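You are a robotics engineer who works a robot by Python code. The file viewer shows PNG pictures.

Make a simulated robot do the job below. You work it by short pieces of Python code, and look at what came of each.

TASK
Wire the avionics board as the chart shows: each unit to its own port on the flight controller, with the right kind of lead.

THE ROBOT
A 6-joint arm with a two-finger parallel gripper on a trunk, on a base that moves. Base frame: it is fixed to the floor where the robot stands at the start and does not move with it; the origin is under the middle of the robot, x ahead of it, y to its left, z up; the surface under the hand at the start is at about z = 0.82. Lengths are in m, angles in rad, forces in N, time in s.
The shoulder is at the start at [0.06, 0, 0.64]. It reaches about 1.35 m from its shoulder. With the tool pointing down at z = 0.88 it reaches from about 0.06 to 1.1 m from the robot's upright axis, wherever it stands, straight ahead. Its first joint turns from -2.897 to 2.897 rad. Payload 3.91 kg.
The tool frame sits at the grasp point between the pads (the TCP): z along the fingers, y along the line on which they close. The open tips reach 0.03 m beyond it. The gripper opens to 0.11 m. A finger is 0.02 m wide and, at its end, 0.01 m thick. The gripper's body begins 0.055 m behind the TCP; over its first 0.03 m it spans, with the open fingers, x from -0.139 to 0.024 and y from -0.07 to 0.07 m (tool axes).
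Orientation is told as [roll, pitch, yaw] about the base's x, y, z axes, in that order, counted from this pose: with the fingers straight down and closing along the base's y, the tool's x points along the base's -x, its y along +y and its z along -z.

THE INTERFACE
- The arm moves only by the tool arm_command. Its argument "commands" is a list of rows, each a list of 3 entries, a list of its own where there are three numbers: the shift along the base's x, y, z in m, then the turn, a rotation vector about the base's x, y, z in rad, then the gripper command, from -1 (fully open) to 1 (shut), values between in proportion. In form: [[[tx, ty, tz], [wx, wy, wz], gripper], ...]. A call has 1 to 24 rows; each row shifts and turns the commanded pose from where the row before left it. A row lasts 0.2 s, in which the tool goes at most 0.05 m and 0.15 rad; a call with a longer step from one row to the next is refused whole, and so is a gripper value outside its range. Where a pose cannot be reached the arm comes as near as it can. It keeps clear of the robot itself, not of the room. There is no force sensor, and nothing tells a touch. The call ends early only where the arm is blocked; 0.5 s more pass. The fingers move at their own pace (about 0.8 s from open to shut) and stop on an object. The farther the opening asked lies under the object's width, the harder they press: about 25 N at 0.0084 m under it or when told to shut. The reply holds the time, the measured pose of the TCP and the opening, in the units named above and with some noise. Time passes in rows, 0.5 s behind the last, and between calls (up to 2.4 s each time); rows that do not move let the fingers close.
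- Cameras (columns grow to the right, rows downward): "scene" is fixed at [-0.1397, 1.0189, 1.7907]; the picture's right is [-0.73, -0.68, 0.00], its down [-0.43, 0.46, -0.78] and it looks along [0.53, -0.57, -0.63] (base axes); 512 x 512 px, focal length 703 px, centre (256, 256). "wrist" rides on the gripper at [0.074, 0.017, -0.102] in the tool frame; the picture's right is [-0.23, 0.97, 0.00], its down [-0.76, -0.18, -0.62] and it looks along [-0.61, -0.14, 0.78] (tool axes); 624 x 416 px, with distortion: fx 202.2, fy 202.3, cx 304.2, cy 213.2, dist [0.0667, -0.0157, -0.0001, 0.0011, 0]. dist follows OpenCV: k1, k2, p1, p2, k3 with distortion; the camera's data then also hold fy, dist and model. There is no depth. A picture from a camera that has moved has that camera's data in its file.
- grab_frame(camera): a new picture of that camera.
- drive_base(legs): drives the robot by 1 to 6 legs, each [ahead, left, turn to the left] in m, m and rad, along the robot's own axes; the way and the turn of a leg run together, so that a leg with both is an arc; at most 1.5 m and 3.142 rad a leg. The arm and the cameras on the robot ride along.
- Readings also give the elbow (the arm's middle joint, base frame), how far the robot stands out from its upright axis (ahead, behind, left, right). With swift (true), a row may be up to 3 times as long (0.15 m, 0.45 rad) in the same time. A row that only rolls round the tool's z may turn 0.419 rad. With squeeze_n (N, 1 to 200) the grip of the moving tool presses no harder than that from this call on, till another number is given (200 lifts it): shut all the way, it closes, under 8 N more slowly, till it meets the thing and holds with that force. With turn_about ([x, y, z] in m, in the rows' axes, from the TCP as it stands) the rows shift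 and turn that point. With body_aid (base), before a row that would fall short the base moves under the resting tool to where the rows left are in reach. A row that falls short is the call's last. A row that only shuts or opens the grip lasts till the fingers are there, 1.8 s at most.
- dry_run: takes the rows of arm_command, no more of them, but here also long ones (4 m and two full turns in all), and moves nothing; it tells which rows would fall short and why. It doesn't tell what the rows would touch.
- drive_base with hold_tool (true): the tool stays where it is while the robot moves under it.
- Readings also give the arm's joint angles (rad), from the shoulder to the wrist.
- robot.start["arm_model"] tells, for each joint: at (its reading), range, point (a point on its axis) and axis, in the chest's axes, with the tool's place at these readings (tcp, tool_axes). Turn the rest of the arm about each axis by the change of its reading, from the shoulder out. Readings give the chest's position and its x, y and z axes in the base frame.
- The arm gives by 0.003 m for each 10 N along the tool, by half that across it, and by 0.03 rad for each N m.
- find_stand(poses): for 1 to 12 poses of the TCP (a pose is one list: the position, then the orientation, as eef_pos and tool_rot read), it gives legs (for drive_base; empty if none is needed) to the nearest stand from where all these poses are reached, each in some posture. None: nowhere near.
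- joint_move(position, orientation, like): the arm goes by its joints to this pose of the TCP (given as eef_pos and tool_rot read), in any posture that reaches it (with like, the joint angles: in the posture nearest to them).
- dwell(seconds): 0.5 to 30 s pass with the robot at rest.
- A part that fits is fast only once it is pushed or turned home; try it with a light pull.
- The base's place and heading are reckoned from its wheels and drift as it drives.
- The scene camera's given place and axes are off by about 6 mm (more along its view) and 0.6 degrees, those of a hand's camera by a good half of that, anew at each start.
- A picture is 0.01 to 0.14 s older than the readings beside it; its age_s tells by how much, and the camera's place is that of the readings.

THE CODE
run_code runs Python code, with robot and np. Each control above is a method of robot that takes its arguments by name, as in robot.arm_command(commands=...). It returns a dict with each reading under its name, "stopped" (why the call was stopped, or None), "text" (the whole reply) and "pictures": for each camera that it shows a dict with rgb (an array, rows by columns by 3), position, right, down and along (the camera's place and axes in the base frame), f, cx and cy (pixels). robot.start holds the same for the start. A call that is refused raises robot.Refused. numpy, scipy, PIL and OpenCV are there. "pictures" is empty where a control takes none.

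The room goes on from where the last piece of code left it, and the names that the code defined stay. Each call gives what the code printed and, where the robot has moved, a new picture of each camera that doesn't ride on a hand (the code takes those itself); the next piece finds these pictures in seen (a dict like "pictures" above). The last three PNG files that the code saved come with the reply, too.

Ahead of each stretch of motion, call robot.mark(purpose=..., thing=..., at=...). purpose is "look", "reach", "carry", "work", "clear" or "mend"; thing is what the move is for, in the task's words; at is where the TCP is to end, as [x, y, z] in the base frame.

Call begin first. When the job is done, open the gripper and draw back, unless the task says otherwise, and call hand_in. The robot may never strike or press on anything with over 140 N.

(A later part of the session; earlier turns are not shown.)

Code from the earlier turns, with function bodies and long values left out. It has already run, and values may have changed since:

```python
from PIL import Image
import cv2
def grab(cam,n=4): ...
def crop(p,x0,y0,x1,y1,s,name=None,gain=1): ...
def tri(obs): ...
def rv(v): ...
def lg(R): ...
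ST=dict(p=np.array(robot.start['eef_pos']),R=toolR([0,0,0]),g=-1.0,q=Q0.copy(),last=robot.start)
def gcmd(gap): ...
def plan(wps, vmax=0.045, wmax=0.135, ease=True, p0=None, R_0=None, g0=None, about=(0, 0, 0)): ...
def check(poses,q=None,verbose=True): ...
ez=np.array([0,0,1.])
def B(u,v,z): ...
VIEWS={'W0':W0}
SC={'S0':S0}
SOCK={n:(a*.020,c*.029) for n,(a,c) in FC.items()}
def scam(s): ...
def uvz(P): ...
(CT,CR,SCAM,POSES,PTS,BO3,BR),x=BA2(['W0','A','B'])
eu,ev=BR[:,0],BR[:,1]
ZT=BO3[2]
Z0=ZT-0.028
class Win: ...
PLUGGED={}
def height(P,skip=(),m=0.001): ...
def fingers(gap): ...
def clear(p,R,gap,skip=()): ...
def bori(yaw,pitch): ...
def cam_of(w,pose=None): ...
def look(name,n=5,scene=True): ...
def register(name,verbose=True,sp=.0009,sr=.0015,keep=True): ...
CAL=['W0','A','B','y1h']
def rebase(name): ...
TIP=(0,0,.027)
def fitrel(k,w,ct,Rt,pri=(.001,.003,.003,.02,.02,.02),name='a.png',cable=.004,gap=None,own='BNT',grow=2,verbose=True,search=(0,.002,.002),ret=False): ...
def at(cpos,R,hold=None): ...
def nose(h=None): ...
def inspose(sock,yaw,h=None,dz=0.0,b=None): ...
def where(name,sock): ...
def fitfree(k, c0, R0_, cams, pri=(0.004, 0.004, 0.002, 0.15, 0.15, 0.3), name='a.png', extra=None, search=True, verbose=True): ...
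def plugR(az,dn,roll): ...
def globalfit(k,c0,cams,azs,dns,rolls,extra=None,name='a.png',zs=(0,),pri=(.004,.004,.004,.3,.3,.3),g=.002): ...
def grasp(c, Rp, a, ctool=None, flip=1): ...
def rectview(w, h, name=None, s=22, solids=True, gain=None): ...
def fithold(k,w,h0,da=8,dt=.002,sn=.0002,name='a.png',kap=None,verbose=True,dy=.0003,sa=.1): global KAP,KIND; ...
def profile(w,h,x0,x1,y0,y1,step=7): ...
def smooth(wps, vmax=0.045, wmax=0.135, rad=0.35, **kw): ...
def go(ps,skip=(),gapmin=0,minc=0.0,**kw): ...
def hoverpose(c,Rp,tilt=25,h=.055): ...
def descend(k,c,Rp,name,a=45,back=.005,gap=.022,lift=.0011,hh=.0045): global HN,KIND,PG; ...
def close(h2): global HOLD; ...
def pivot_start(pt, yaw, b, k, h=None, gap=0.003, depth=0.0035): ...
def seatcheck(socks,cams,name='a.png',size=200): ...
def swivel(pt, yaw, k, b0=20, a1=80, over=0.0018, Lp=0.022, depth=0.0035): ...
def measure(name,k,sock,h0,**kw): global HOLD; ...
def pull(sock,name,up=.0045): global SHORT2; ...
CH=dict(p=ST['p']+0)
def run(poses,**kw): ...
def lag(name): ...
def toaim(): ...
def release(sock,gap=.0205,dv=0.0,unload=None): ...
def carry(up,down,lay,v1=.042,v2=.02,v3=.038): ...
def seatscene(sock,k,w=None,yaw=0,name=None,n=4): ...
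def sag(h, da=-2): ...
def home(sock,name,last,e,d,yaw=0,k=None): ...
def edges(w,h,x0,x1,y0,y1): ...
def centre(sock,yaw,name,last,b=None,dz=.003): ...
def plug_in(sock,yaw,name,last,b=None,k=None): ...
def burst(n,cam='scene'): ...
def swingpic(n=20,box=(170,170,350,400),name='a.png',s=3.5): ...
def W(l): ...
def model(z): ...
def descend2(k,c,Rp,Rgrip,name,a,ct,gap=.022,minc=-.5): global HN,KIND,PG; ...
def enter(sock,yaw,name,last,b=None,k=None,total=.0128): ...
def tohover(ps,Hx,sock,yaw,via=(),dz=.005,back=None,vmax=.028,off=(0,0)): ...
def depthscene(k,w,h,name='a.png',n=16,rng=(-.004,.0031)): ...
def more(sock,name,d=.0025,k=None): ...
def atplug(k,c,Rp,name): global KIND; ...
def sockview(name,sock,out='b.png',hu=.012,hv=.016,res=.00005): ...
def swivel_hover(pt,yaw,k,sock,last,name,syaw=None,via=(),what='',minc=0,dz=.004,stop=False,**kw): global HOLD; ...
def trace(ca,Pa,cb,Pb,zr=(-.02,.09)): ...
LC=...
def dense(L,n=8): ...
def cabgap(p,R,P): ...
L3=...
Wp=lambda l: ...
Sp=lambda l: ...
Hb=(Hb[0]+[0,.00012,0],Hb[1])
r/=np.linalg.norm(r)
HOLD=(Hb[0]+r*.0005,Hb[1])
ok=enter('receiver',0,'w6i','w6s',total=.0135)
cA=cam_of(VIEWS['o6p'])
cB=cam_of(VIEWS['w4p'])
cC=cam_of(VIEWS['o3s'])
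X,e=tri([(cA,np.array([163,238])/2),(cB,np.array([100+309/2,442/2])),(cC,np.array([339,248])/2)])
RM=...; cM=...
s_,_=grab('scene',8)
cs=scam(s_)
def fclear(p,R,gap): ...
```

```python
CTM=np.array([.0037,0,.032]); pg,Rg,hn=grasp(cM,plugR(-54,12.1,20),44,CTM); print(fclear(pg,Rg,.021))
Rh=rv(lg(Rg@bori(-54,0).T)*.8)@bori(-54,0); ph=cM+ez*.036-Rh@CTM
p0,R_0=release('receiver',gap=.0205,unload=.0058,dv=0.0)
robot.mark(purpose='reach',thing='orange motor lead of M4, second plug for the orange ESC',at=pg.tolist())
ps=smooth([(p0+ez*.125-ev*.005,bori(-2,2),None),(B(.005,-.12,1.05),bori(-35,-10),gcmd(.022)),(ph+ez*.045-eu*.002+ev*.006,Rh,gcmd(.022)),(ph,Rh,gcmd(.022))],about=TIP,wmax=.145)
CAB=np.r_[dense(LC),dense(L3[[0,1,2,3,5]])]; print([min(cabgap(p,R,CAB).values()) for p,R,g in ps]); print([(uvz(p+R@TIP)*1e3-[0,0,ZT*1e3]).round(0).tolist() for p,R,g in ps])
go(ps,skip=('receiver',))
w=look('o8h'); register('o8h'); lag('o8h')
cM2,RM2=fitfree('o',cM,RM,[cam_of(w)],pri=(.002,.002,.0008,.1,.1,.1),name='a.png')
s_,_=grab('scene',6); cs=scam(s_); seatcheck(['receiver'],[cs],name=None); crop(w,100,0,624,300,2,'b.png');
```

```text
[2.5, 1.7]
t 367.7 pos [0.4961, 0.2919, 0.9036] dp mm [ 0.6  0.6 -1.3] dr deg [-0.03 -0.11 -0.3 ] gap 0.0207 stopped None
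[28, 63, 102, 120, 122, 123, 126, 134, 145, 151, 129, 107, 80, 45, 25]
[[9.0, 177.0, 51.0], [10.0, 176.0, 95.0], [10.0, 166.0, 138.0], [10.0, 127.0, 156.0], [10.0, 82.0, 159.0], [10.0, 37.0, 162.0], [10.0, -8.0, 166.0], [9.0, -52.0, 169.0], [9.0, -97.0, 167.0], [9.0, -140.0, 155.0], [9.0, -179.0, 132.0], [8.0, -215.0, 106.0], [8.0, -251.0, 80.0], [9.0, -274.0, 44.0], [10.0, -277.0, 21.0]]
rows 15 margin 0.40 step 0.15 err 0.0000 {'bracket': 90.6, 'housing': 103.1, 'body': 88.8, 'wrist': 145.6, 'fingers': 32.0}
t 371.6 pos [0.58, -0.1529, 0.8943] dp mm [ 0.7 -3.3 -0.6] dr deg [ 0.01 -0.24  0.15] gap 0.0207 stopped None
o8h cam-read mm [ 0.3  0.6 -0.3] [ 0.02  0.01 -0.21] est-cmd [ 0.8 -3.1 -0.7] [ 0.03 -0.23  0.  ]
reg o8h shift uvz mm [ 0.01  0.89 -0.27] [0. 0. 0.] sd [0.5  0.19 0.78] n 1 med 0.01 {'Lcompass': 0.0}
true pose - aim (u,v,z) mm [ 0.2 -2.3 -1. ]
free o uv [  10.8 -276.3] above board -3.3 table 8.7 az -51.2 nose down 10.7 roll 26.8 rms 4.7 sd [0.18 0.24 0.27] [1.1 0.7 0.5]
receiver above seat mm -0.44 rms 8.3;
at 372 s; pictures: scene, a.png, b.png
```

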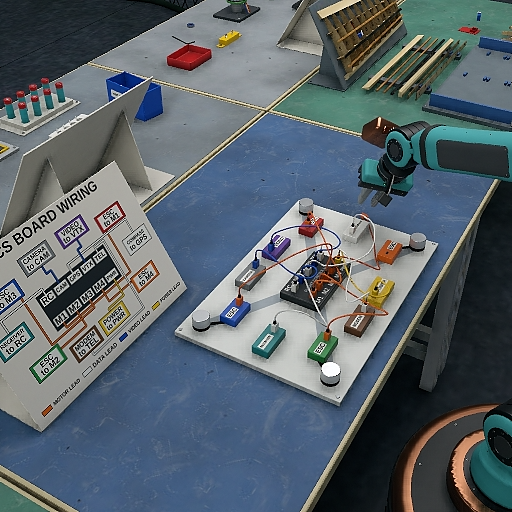

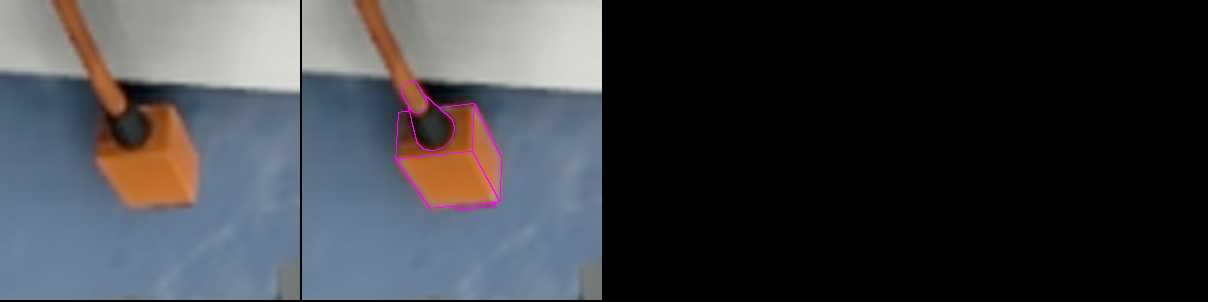

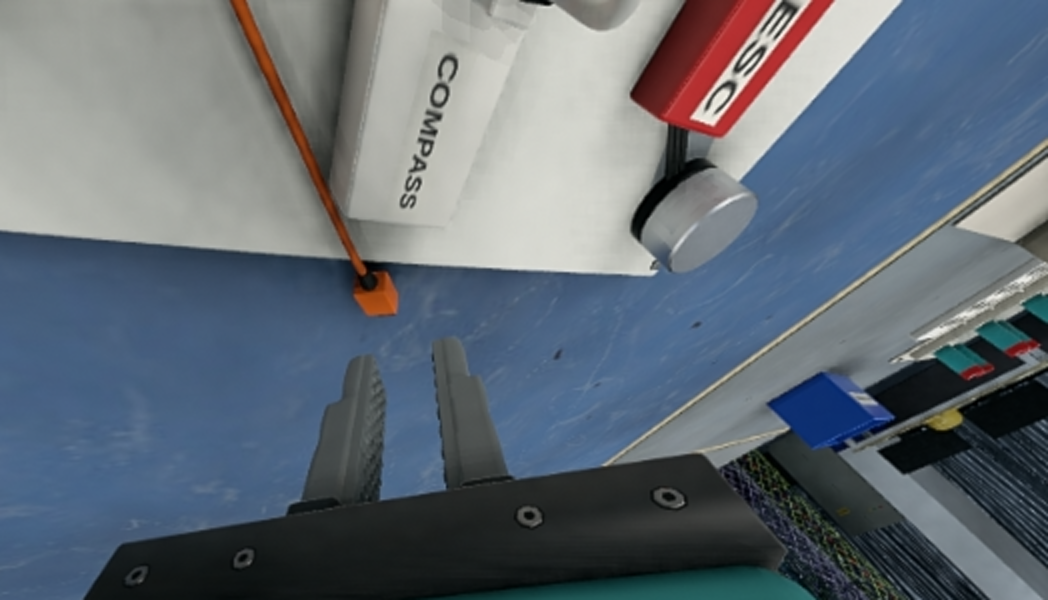

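```python
Rgp=plugR(-53,11.3,21); cM3=cM2+ez*.0003
pg,Rg,hn=grasp(cM3,Rgp,44,CTM); PG=(pg,Rg); HN=hn; print(fclear(pg,Rg,.021))
rebase('o8h'); ST['p']=ST['p']*.7+CH['p']*.3
go(plan([(pg+Rgp[:,2]*.015,Rg,gcmd(.022)),(pg,Rg,gcmd(.022))],about=TIP,vmax=.016,wmax=.11),minc=-.5)
w=look('o8g',scene=False); p,R=w['pose']; h=(R.T@(cM2-p),R.T@RM2)
h2=fitrel('o',w,*h,pri=(.0003,.003,.003,.05,.01,.02),search=(0,.002,.002),name=None,verbose=False); KIND='o'; rectview(w,h2,'a.png')
d=HN[1].T@(h2[0]-HN[0]); print((d*1e3).round(2)); lag('o8g')
```

```text
[2.7, 0.7]
rows 4 margin 0.28 step 0.11 err 0.0000 {'bracket': 117.4, 'housing': 42.1, 'body': 38.5, 'wrist': 88.3, 'fingers': 0.5}
t 373.0 pos [0.5759, -0.1498, 0.8551] dp mm [ 0.1  0.4 -1. ] dr deg [-0.02  0.12  0.12] gap 0.0207 stopped None
o8g cam-read mm [0.3 0.2 3.1] [ 0.17 -0.14  0.07] est-cmd [0.2 0.5 0.1] [0.1  0.02 0.17]
[ 0.4  -0.48 -0.21]
true pose - aim (u,v,z) mm [ 0.4 -1.2 -0.6]
at 373 s; pictures: scene, a.png
```

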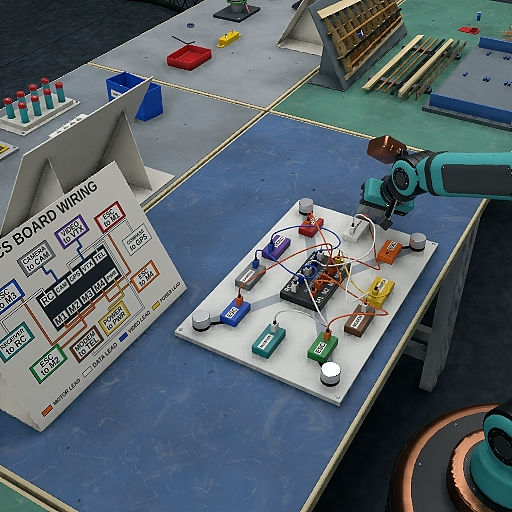

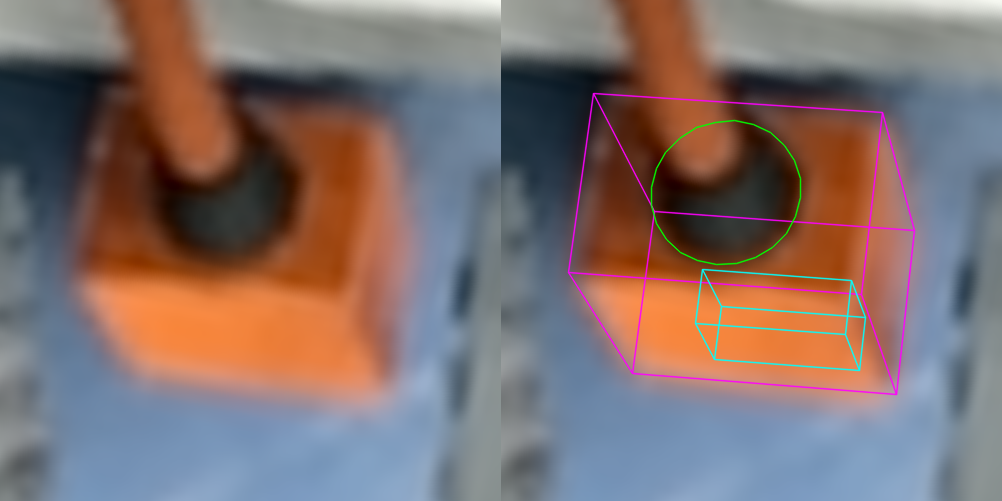

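```python
close(h2); w=look('o8c',n=3,scene=False); print(w['gap']); assert .0122<w['gap']<.0136
HOLD=fithold('o',w,HOLD,da=4,dt=.0016,name='c.png',sn=.0001); toaim()
PT=(-.112,-.168); ps_,Rs_=pivot_start(PT,0,12,'o')
R1=rv(lg(bori(-45,-20)@ST['R'].T)*.5)@ST['R']
ps=carry([(at(B(.004,-.277,.878),R1),R1),(-.07,-.235,.935,-26,-6),(ps_+ez*.045-ev*.01+eu*.002,bori(-3,9)),(ps_+ez*.016,Rs_)],[],[],v1=.036)
print([min(cabgap(p,R,dense(LC)).values()) for p,R,g in ps])
robot.mark(purpose='carry',thing='orange motor lead of M4, second plug to the orange ESC',at=(ps_+ez*.016).tolist())
go(ps,gapmin=.014); w=look('o8p'); M=register('o8p'); lag('o8p')
HOLD=fithold('o',w,HOLD,da=4,dt=.0008,name='a.png'); crop(w,50,0,624,330,2,'b.png');
```

```text
t 373.6 pos [0.5754, -0.1493, 0.8547] dp mm [-0.   1.3 -1.2] dr deg [0.15 0.17 0.2 ] gap 0.013 stopped None
o8c cam-read mm [0.2 0.1 3.1] [ 0.02 -0.14 -0.01] est-cmd [ 0.1  1.3 -0.1] [0.16 0.07 0.19]
0.013
hold: start t 0.4 a -2 shift [0.   0.17 0.5 ] a 43.3 rms 4.8 sd 0.11 0.6 c [ 3.21 -0.13 32.07] nose [-8.44 -0.13 43.04]
[24, 32, 57, 66, 74, 83, 90, 88, 76, 63, 35, 18]
rows 12 margin 0.32 step 0.16 err 0.0000 {'bracket': 51.7, 'housing': 48.2, 'body': 44.9, 'wrist': 95.4, 'fingers': 7.0}
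t 376.5 pos [0.4466, -0.0746, 0.9056] dp mm [ 0.6 -0.5 -0.2] dr deg [ 0.11 -0.    0.13] gap 0.013 stopped None
o8p cam-read mm [-0.1  1.5 -0.8] [ 0.17  0.01 -0.04] est-cmd [ 0.6  0.  -0.5] [0.24 0.   0.1 ]
reg o8p shift uvz mm [-0.61 -0.49  0.47] [ 0.    0.01 -0.03] sd [0.2  0.27 0.41] n 2 med 0.05 {'Lpower': 0.0, 'TM4': 0.1}
true pose - aim (u,v,z) mm [-0.  -0.6  0. ]
hold: start t 0.0 a 0 shift [ 0.03  0.19 -0.06] a 43.7 rms 4.3 sd 0.13 0.7 c [ 3.23 -0.11 32.14] nose [-8.35 -0.11 43.18]
at 376 s; pictures: scene, c.png, a.png, b.png
```

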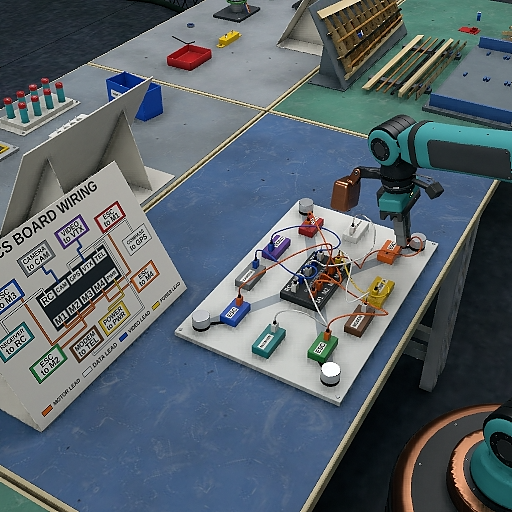

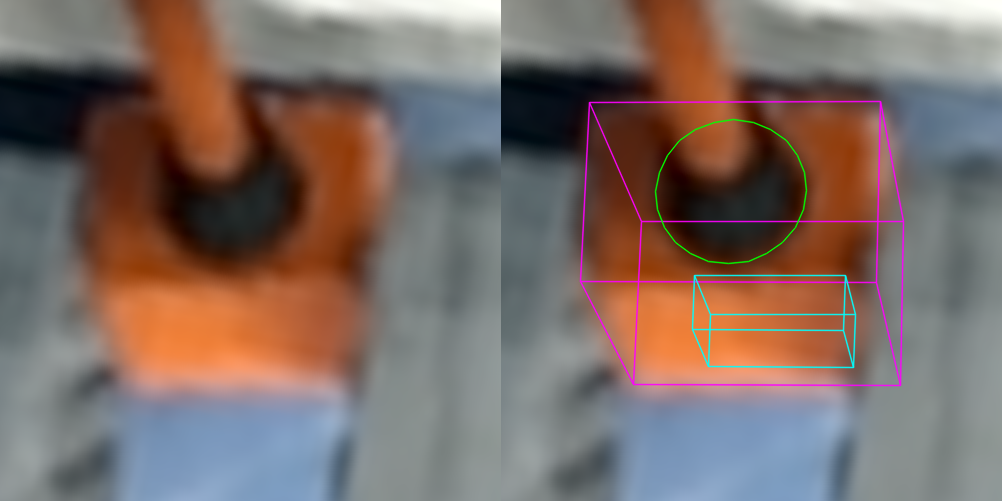

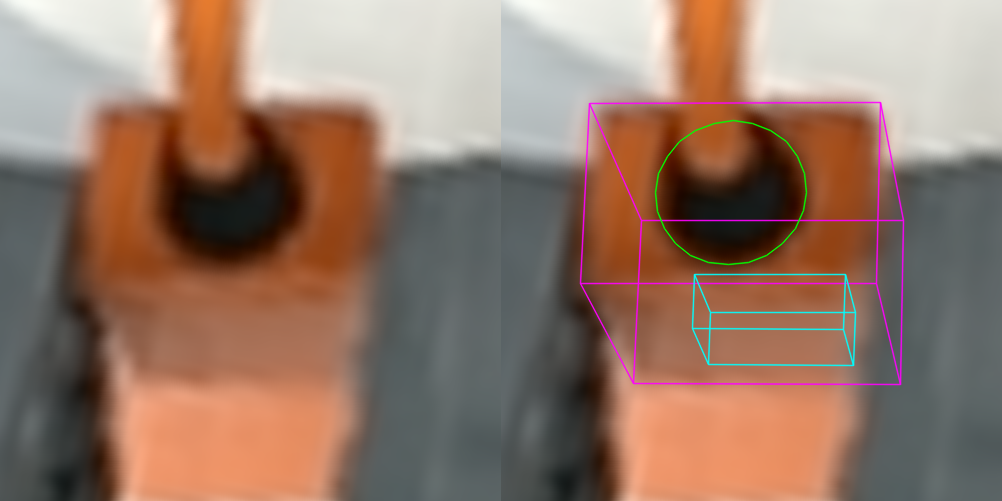

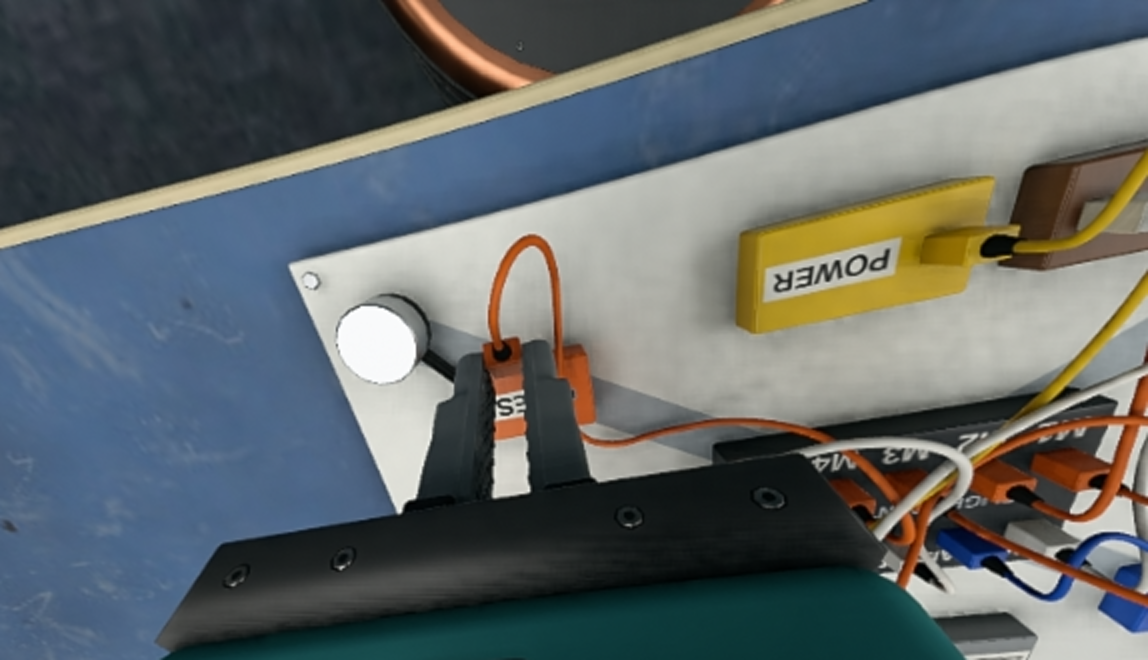

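```python
s_,_=grab('scene',10); cs=scam(s_); crop(cs,335,215,435,295,11,'c.png'); crop(w,250,100,450,250,6,'b.png');
```

```text
at 376 s; pictures: c.png, b.png
```

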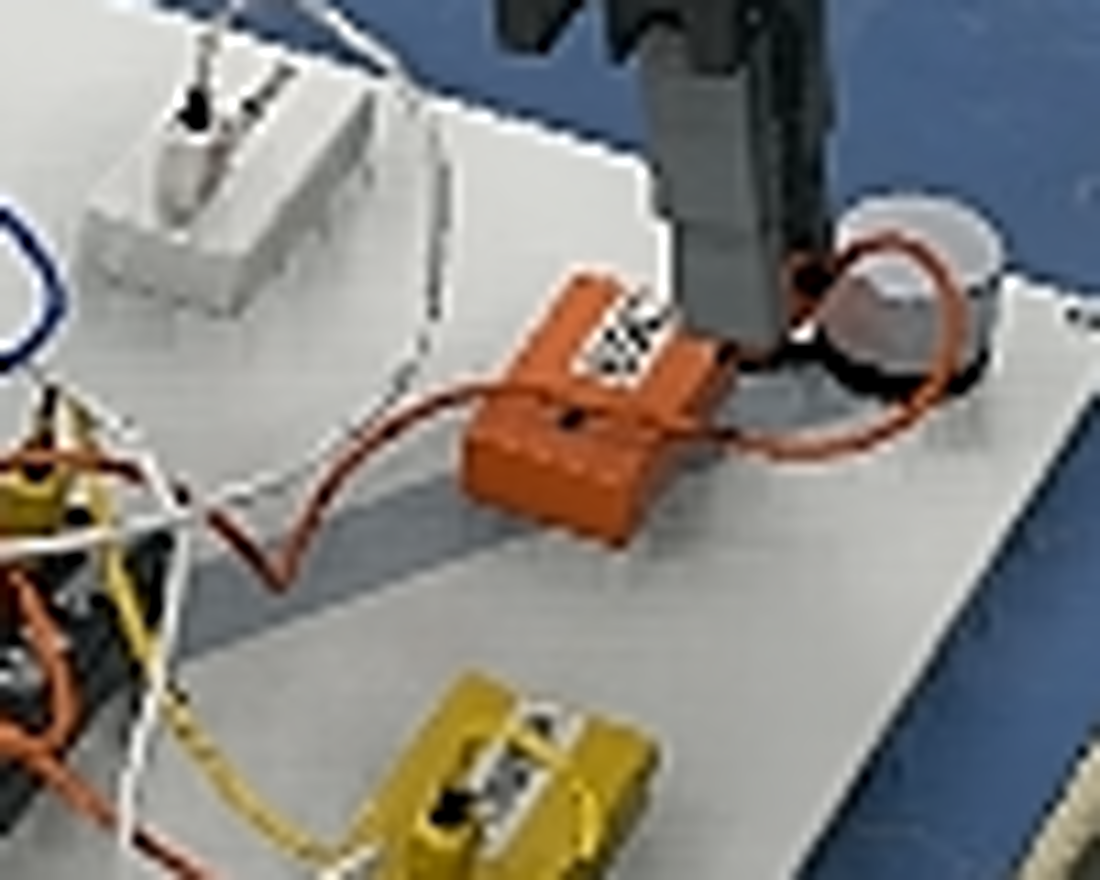

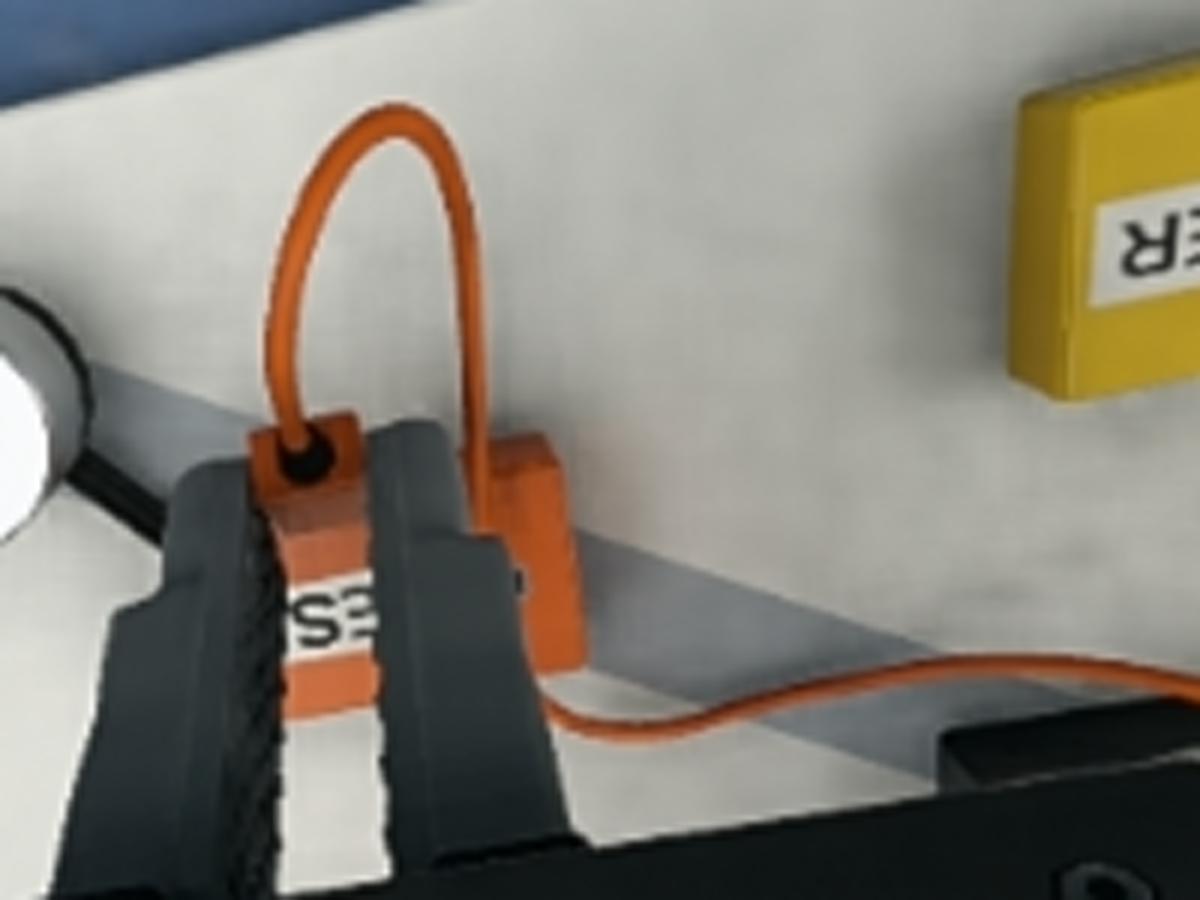

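```python
OFFH=(0,.002)
w=swivel_hover(PT,0,'o','oESC','o8p','o8s',via=[(-.108,-.15,.035,0)],what='orange motor lead of M4, second plug',dz=.012,b0=12); OFFH=(0,0)
s_,_=grab('scene',10); cs=scam(s_); crop(cs,335,215,435,295,9,'c.png'); crop(w,220,90,420,250,5,'b.png');
```

```text
rows 8 margin 0.41 step 0.02 err 0.0000 {'bracket': 35.8, 'housing': 170.4, 'body': 88.4, 'wrist': 165.7, 'fingers': 8.8}
t 378.6 pos [0.4609, -0.0714, 0.8925] dp mm [-0.9 -0.8 -2.1] dr deg [-0.34  0.25 -0.09] gap 0.0137 stopped None
rows 4 margin 0.45 step 0.04 err 0.0000 {'bracket': 77.2, 'housing': 177.2, 'body': 100.9, 'wrist': 173.0, 'fingers': 17.9}
t 379.9 pos [0.4711, -0.0451, 0.9111] dp mm [-0.1  0.9 -0.1] dr deg [-0.01  0.04 -0.08] gap 0.0129 stopped None
expected [ 0.0076 -0.0001  0.034 ] 85.80000000000001
o8s cam-read mm [ 0.2  1.  -0.7] [ 0.11 -0.01  0.02] est-cmd [ 0.   1.3 -0.4] [ 0.07  0.03 -0.07]
reg o8s shift uvz mm [-0.68 -0.8   0.19] [-0.03 -0.   -0.02] sd [0.13 0.1  0.19] n 5 med 0.13 {'LoESC': 0.1, 'Lpower': 0.1, 'TM1': 0.1, 'TM4': 0.3, 'TPWR': 0.2}
hold: start t 0.0 a -2 shift [ 0.03  0.11 -0.02] a 84.8 rms 4.4 sd 0.15 0.9 c [ 7.65 -0.19 34.08] nose [ 6.2  -0.19 50.01]
nose - socket mm [-0.27  2.38 11.8 ] axis lean u,v deg [1. 0.] yaw -0.1
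true pose - aim (u,v,z) mm [-0.4 -0.2 -0.2]
at 380 s; pictures: scene, a.png, c.png, b.png
```

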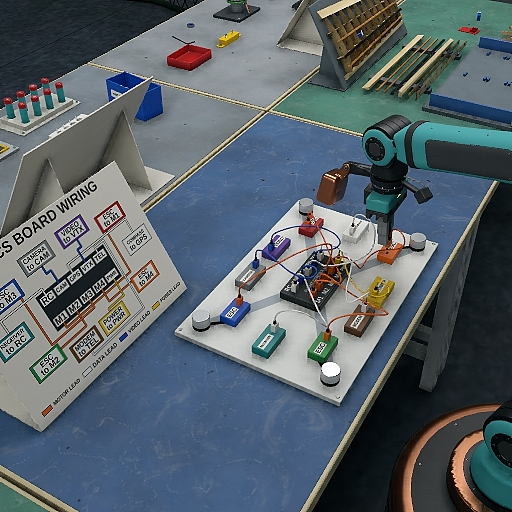

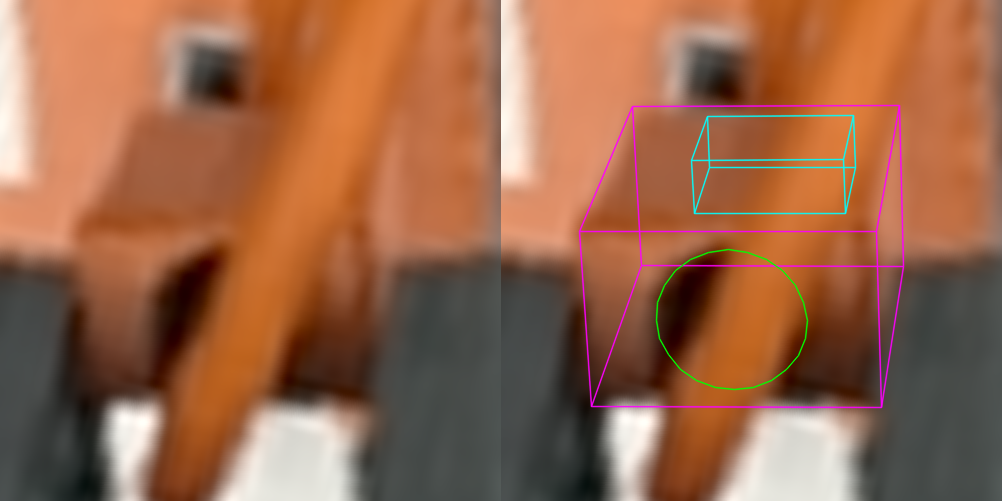

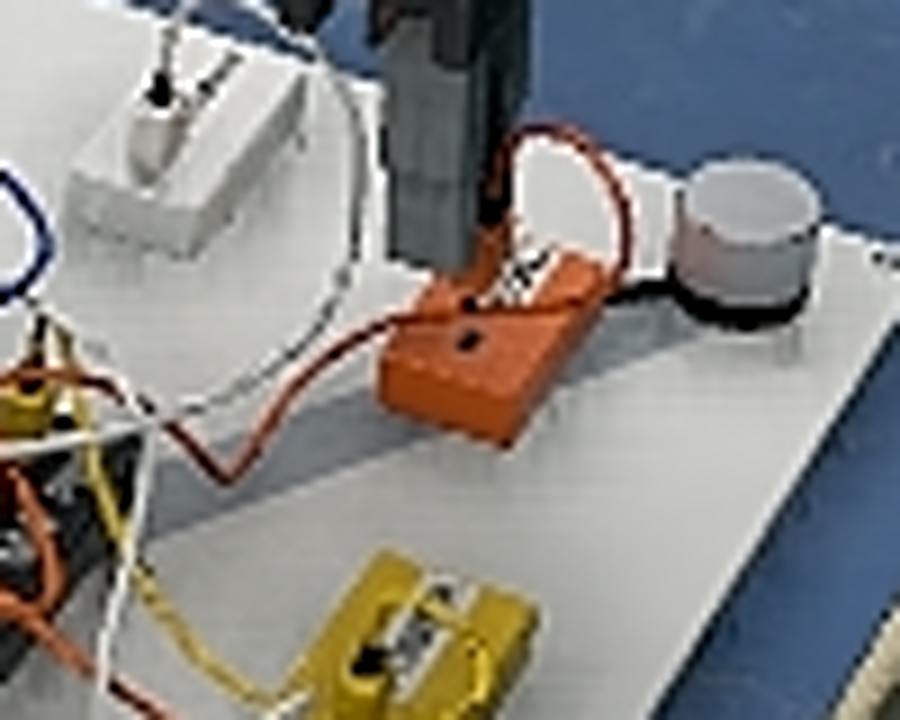

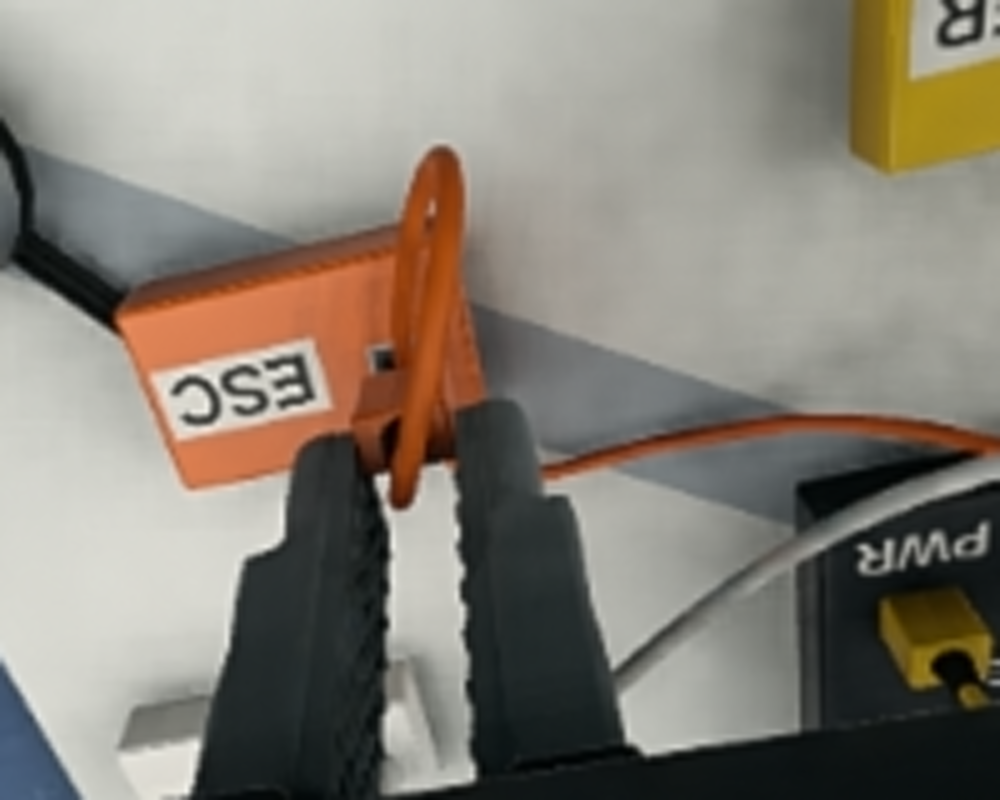

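```python
HO=HOLD; toaim(); R_=ST['R'].copy()
def NP(u,v,z,R=None): R=R_ if R is None else R; return B(u,v,ZT+z)-R@nose(HOLD)
ps=smooth([(NP(-.11,-.14,.05),R_,None),(NP(-.175,-.12,.095),R_,None)],about=nose(HOLD),vmax=.03)
robot.mark(purpose='mend',thing='draw the orange lead off the socket of the orange ESC',at=ps[-1][0].tolist())
go(ps,gapmin=.013,squeeze_n=200); w=look('o8m',n=3); register('o8m')
s_,_=grab('scene',6); cs=scam(s_); crop(cs,330,200,450,300,8,'c.png'); crop(w,200,90,480,300,4,'b.png');
```

```text
rows 6 margin 0.45 step 0.05 err 0.0000 {'bracket': 111.9, 'housing': 186.0, 'body': 119.7, 'wrist': 184.8, 'fingers': 34.5}
t 381.7 pos [0.3871, -0.0399, 0.9942] dp mm [-0.1 -2.  -0.1] dr deg [-0.01  0.04 -0.08] gap 0.0129 stopped None
o8m cam-read mm [ 1.1  1.7 -0.5] [0.   0.01 0.06] est-cmd [ 0.3 -1.4 -0.3] [-0.01  0.05 -0.04]
reg o8m shift uvz mm [ 0.3  -0.2   0.36] [ 0.   -0.02 -0.01] sd [0.36 0.33 0.63] n 2 med 0.02 {'Lpower': 0.0, 'TPWR': 0.0}
at 382 s; pictures: scene, c.png, b.png
```

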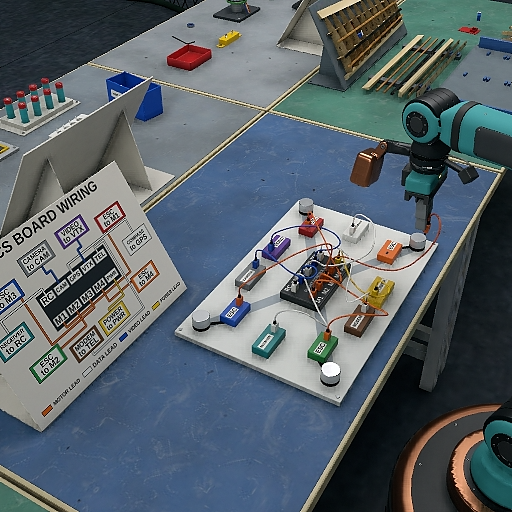

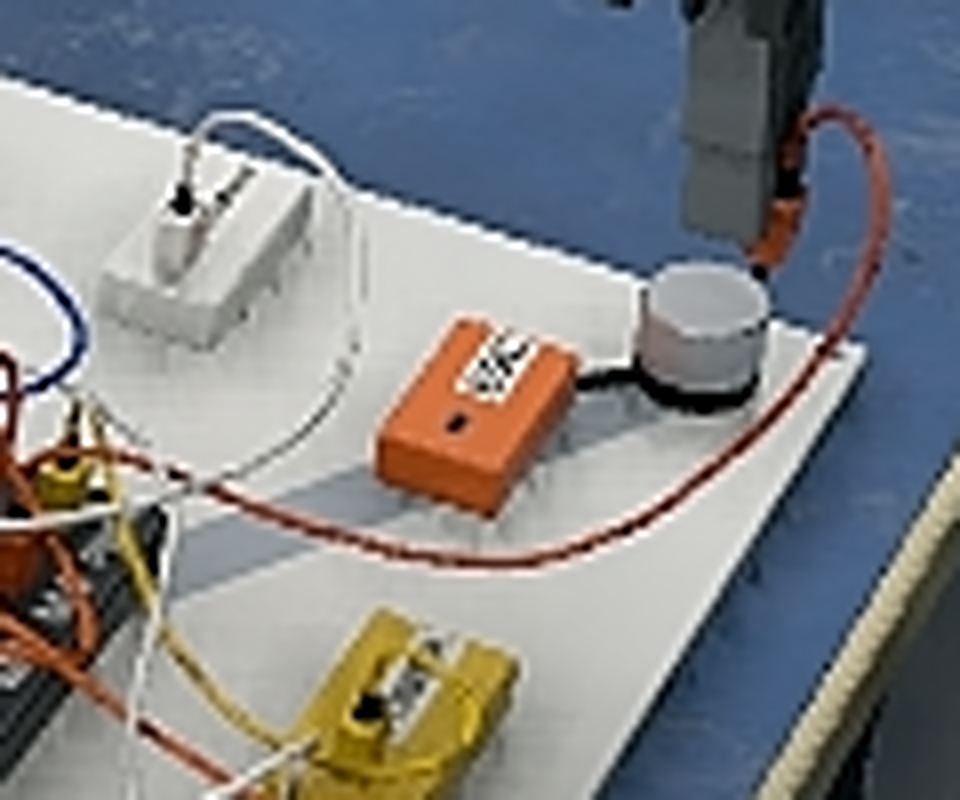

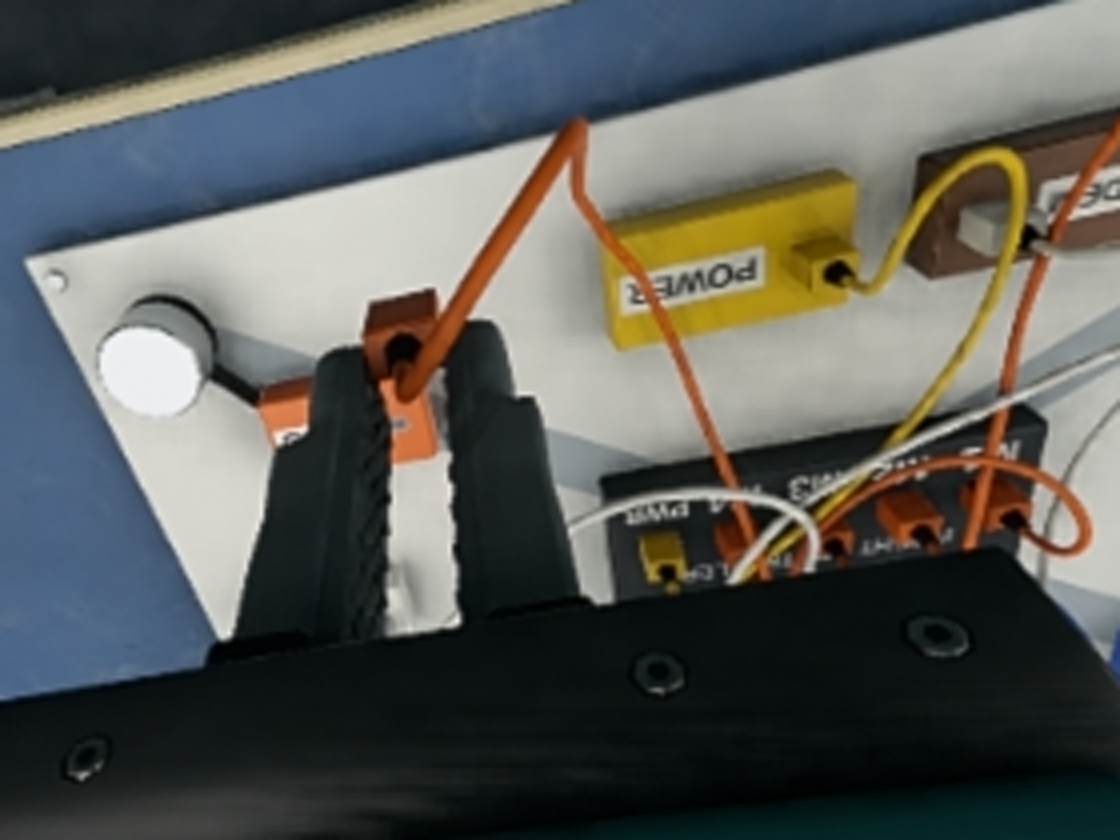

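```python
H1=fithold('o',w,HO,da=4,dt=.0008,name='c.png'); profile(w,H1,150,230,85,260,5); profile(w,H1,100,150,380,430,5)
Hd=depthscene('o',w,H1,name=None,rng=(-.005,.0031)); HOLD=(H1[0]+(Hd[0]-H1[0])*.6,H1[1])
rebase('o8m'); p4,R4=inspose('oESC',0,dz=.0055); p4=p4+eu*.0005
ps=smooth([(NP(-.125,-.143,.035,R4),R4,None),(p4+ez*.009-eu*.003,R4,None),(p4,R4,None)],about=nose(HOLD),vmax=.026)
print([min(cabgap(p,R,dense(LC)).values()) for p,R,g in ps])
robot.mark(purpose='carry',thing='orange motor lead of M4, second plug into the orange ESC',at=(p4-ez*.0125).tolist())
go(ps,gapmin=.013,squeeze_n=200); w=look('o8ic',n=6); register('o8ic'); e=where('o8ic','oESC'); lag('o8ic')
Image.fromarray(np.hstack([rectview(w,HOLD),cv2.resize(sockview('o8ic','oESC',None),(668,501))])).save('a.png')
Image.fromarray(np.hstack([crop(SC['o8ic'],345,215,435,295,7),crop(w,220,90,420,250,3.5)])).save('b.png')
```

```text
hold: start t 0.0 a -2 shift [0.07 0.09 0.17] a 83.7 rms 4.6 sd 0.08 0.3 c [ 7.47 -0.21 34.13] nose [ 5.71 -0.21 50.04]
x 150 230 85:214/8 90:214/10 95:207/12 100:187/14 105:155/18 110:117/21 115:81/26 120:54/30 125:40/34 130:36/37 135:37/40 140:40/42 145:41/44 150:42/45 155:43/46 160:42/46 165:42/47 170:42/47 175:42/48 180:41/50 185:40/52 190:38/55 195:38/60 200:38/65 205:42/72 210:48/78 215:57/84 220:67/89 225:75/91 230:79/91 235:81/89 240:78/84 245:70/77 250:60/68 255:48/59
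x 100 150 380:27/52 385:24/56 390:23/60 395:28/66 400:42/74 405:62/81 410:85/88 415:105/95 420:117/100 425:122/103
depth shift mm -2.5 [25.7 24.  21.2 19.5 17.8 17.1 18.2 20.  20.9 21.8 22.8 23.4 23.8 24.2 24.4 24.7 24.6]
[93, 75, 60, 50, 37, 26]
rows 6 margin 0.45 step 0.04 err 0.0000 {'bracket': 104.6, 'housing': 176.9, 'body': 108.3, 'wrist': 174.5, 'fingers': 22.7}
t 383.4 pos [0.4719, -0.0492, 0.901] dp mm [-1.7 -1.6 -2.1] dr deg [-0.12  0.03 -0.01] gap 0.0129 stopped None
o8ic cam-read mm [1.6 3.  0.4] [ 0.11 -0.07 -0.01] est-cmd [-1.2 -0.6 -1.9] [-0.05 -0.01 -0.02]
reg o8ic shift uvz mm [0.61 0.52 0.98] [-0.13  0.01 -0.04] sd [0.15 0.13 0.39] n 4 med 0.11 {'Lpower': 0.1, 'TM1': 0.1, 'TM4': 0.1, 'TPWR': 0.1}
nose - socket mm [-0.3   0.04  4.6 ] axis lean u,v deg [-0.  -0.2] yaw -0.1
true pose - aim (u,v,z) mm [-0.3 -1.5 -0.8]
at 383 s; pictures: scene, c.png, a.png, b.png
```

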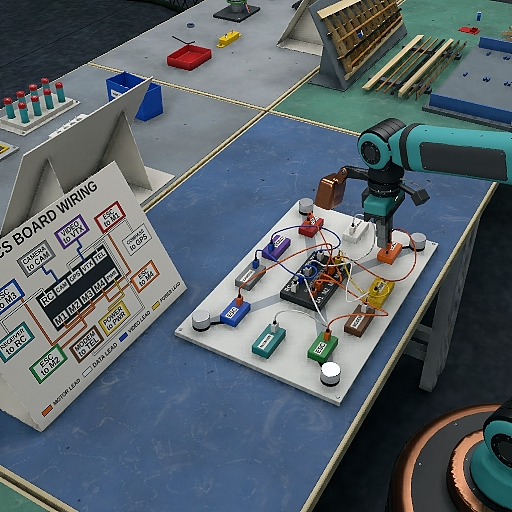

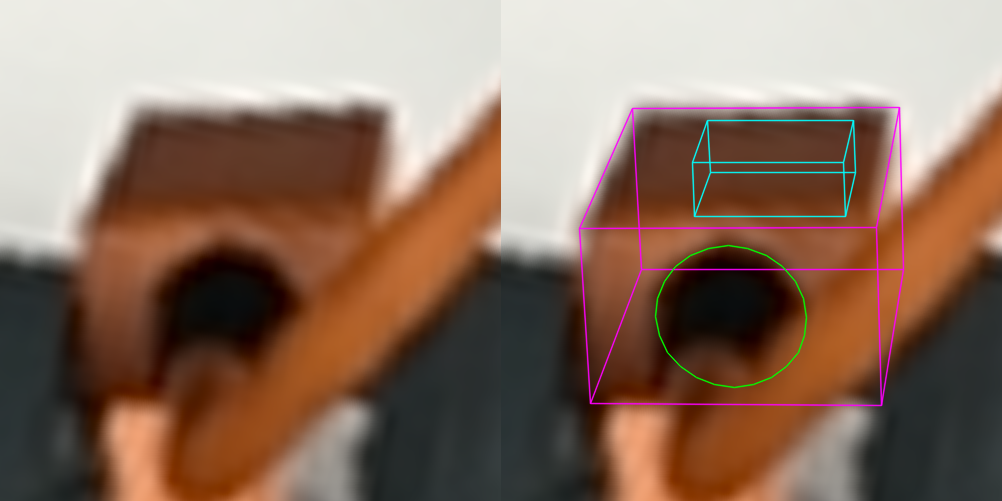

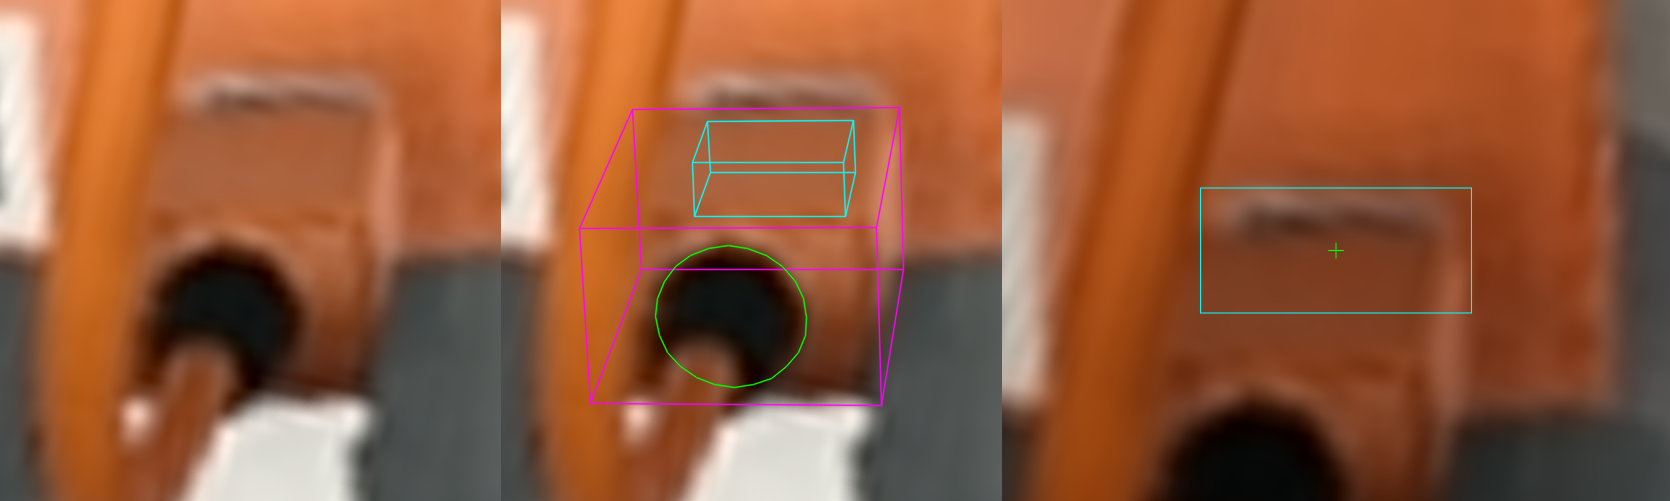

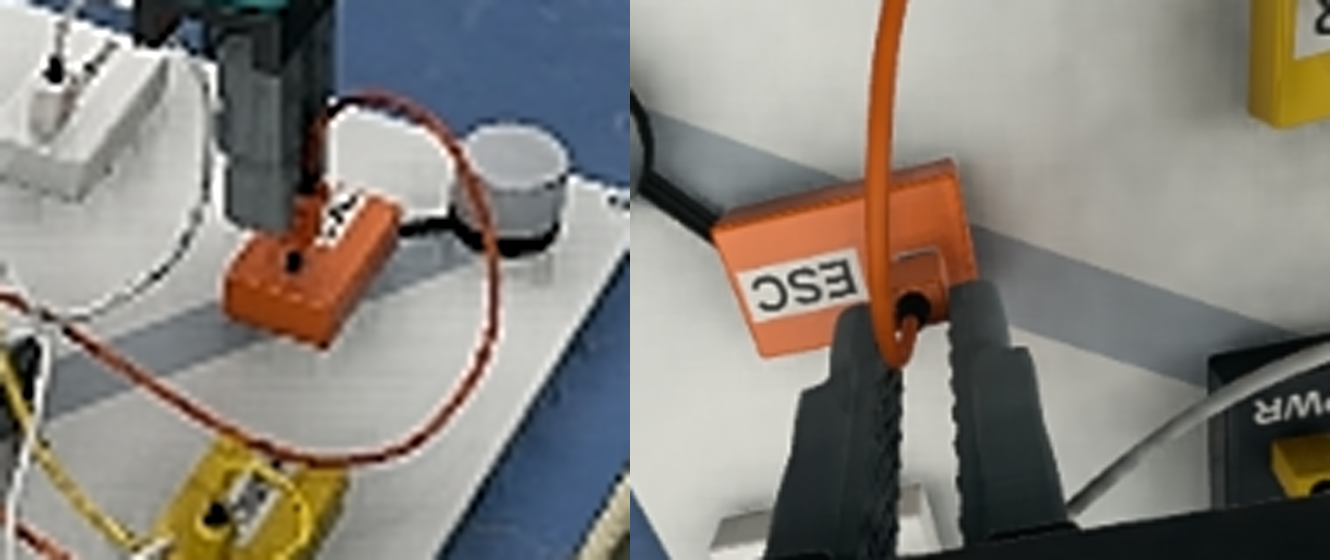

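```python
Hd=depthscene('o',w,HOLD,name=None,rng=(-.004,.0031)); HOLD=(HOLD[0]+(Hd[0]-HOLD[0])*.4,HOLD[1]); where('o8ic','oESC')
SOCK['oESC']=tuple(np.array(SOCK['oESC'])+[.0002,0])
ok=enter('oESC',0,'o8i','o8ic',total=.0135); print(ok)
if ok: rectview(VIEWS['o8iu'],HOLD,'a.png')
```

```text
depth shift mm 0.5 [35.5 35.1 34.3 33.7 32.9 32.2 31.7 31.1 30.7 30.4 30.4 30.8 31.6 32.  33. ]
nose - socket mm [-0.23  0.02  4.41] axis lean u,v deg [-0.  -0.2] yaw -0.1
t 384.4 pos [0.4728, -0.0476, 0.8929] dp mm [-0.5  0.   1.7] dr deg [-0.21  0.42 -0.12] gap 0.0129 stopped None
o8it cam-read mm [1.6 1.7 3. ] [-0.04 -0.17  0.01] est-cmd [0.1 0.7 2.7] [-0.24  0.31 -0.12]
reg o8it shift uvz mm [ 0.33 -0.39  1.27] [-0.01 -0.02  0.02] sd [0.15 0.15 0.28] n 4 med 0.10 {'Lpower': 0.0, 'TM3': 0.1, 'TM4': 0.1, 'TPWR': 0.1}
nose - socket mm [ 0.15  0.06 -2.43] axis lean u,v deg [-0.3 -0.2] yaw -0.1
true pose - aim (u,v,z) mm [ 0.2 -1.2  3.2]
plug shift in the fingers px [0.2  0.34 0.92]
t 385.4 pos [0.4737, -0.0474, 0.8899] dp mm [0.4 0.2 5.7] dr deg [-0.06  0.52 -0.03] gap 0.0129 stopped None
o8iu cam-read mm [ 0.2  1.2 -0.6] [-0.01 -0.15  0.02] est-cmd [0.5 0.7 5.4] [-0.06  0.41 -0.01]
reg o8iu shift uvz mm [ 0.07 -0.53  0.55] [-0.07  0.01 -0.05] sd [0.15 0.17 0.32] n 4 med 0.16 {'Lpower': 0.1, 'TM3': 0.2, 'TM4': 0.2, 'TPWR': 0.2}
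nose - socket mm [ 0.2  -0.04 -7.4 ] axis lean u,v deg [-0.4 -0. ] yaw -0.1
true pose - aim (u,v,z) mm [ 0.3 -1.5  5.2]
pressing mm 6.0 plug shift px [0.29 0.4  0.88]
oESC scene: above seat 0.0 mm [28. 27. 26. 26. 27. 28. 28. 29.]
True
at 385 s; pictures: scene, a.png
```

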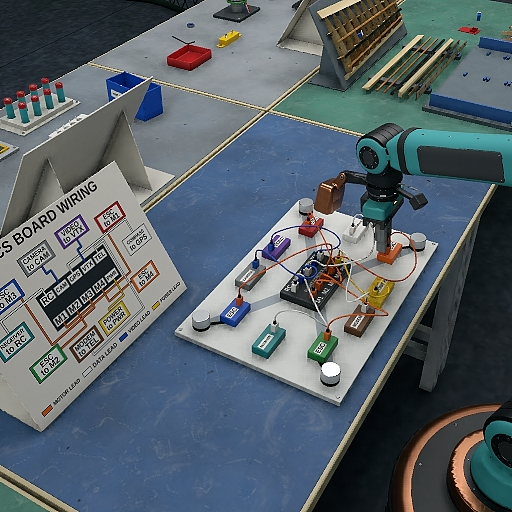

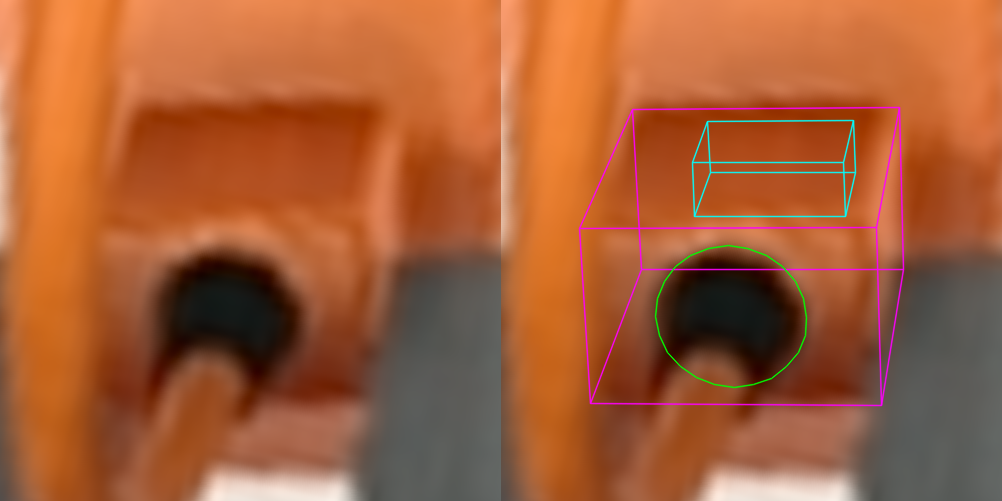

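```python
PLUGGED['oESC']='o'
p0,R_0=release('oESC',gap=.0205,unload=.0052,dv=0.0)
pF=B(-.10,-.15,1.09); robot.mark(purpose='clear',thing='wired avionics board',at=pF.tolist())
go(smooth([(p0+ez*.075,bori(0,4),gcmd(.024)),(pF,bori(0,0),-1.0)],about=TIP,vmax=.04),skip=('oESC',))
w=look('end',n=8); register('end'); s_,_=grab('scene',16); cs=scam(s_)
seatcheck(list(PLUGGED),[cs],name='a.png',size=170); print(len(PLUGGED),w['gap'])
crop(cs,165,185,445,415,4.5,'c.png'); crop(w,150,60,624,330,2.6,'b.png');
```

```text
t 386.6 pos [0.4747, -0.0462, 0.8996] dp mm [ 1.4 -0.1 -3.7] dr deg [ 0.21  0.11 -0.11] gap 0.0208 stopped None
rows 6 margin 0.38 step 0.06 err 0.0000 {'bracket': 112.3, 'housing': 183.1, 'body': 114.3, 'wrist': 180.9, 'fingers': 29.1}
t 388.5 pos [0.4594, -0.052, 1.0908] dp mm [2.1 1.3 0.8] dr deg [-0.06  0.28  0.15] gap 0.1099 stopped None
end cam-read mm [-0.4  1.3 -1. ] [ 0.05 -0.15 -0.19] est-cmd [2.  1.7 0.4] [-0.02  0.17  0.02]
reg end shift uvz mm [ 0.26 -1.18 -0.41] [-0.01  0.01 -0.03] sd [0.31 0.34 0.31] n 8 med 0.08 {}
power above seat mm 0.00 rms 12.4; PWR above seat mm 1.25 rms 22.8; M4 above seat mm 1.84 rms 10.7; M2 above seat mm -0.83 rms 8.8; TEL above seat mm -0.12 rms 15.8; RC above seat mm 0.13 rms 12.9; VTX above seat mm 0.60 rms 21.5; CAM above seat mm -2.41 rms 14.3; camera above seat mm -0.09 rms 14.6; video above seat mm 0.47 rms 11.3; rESC above seat mm -0.52 rms 16.1; M1 above seat mm 0.37 rms 16.8; GPS above seat mm -1.39 rms 15.8; compass above seat mm -0.14 rms 14.8; bESC above seat mm 0.00 rms 10.3; M3 above seat mm 0.35 rms 13.5; modem above seat mm -0.45 rms 13.8; gESC above seat mm -0.01 rms 8.2; receiver above seat mm 0.08 rms 8.5; oESC above seat mm -0.32 rms 10.7; 
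20 0.1099
at 388 s; pictures: scene, a.png, c.png, b.png
```

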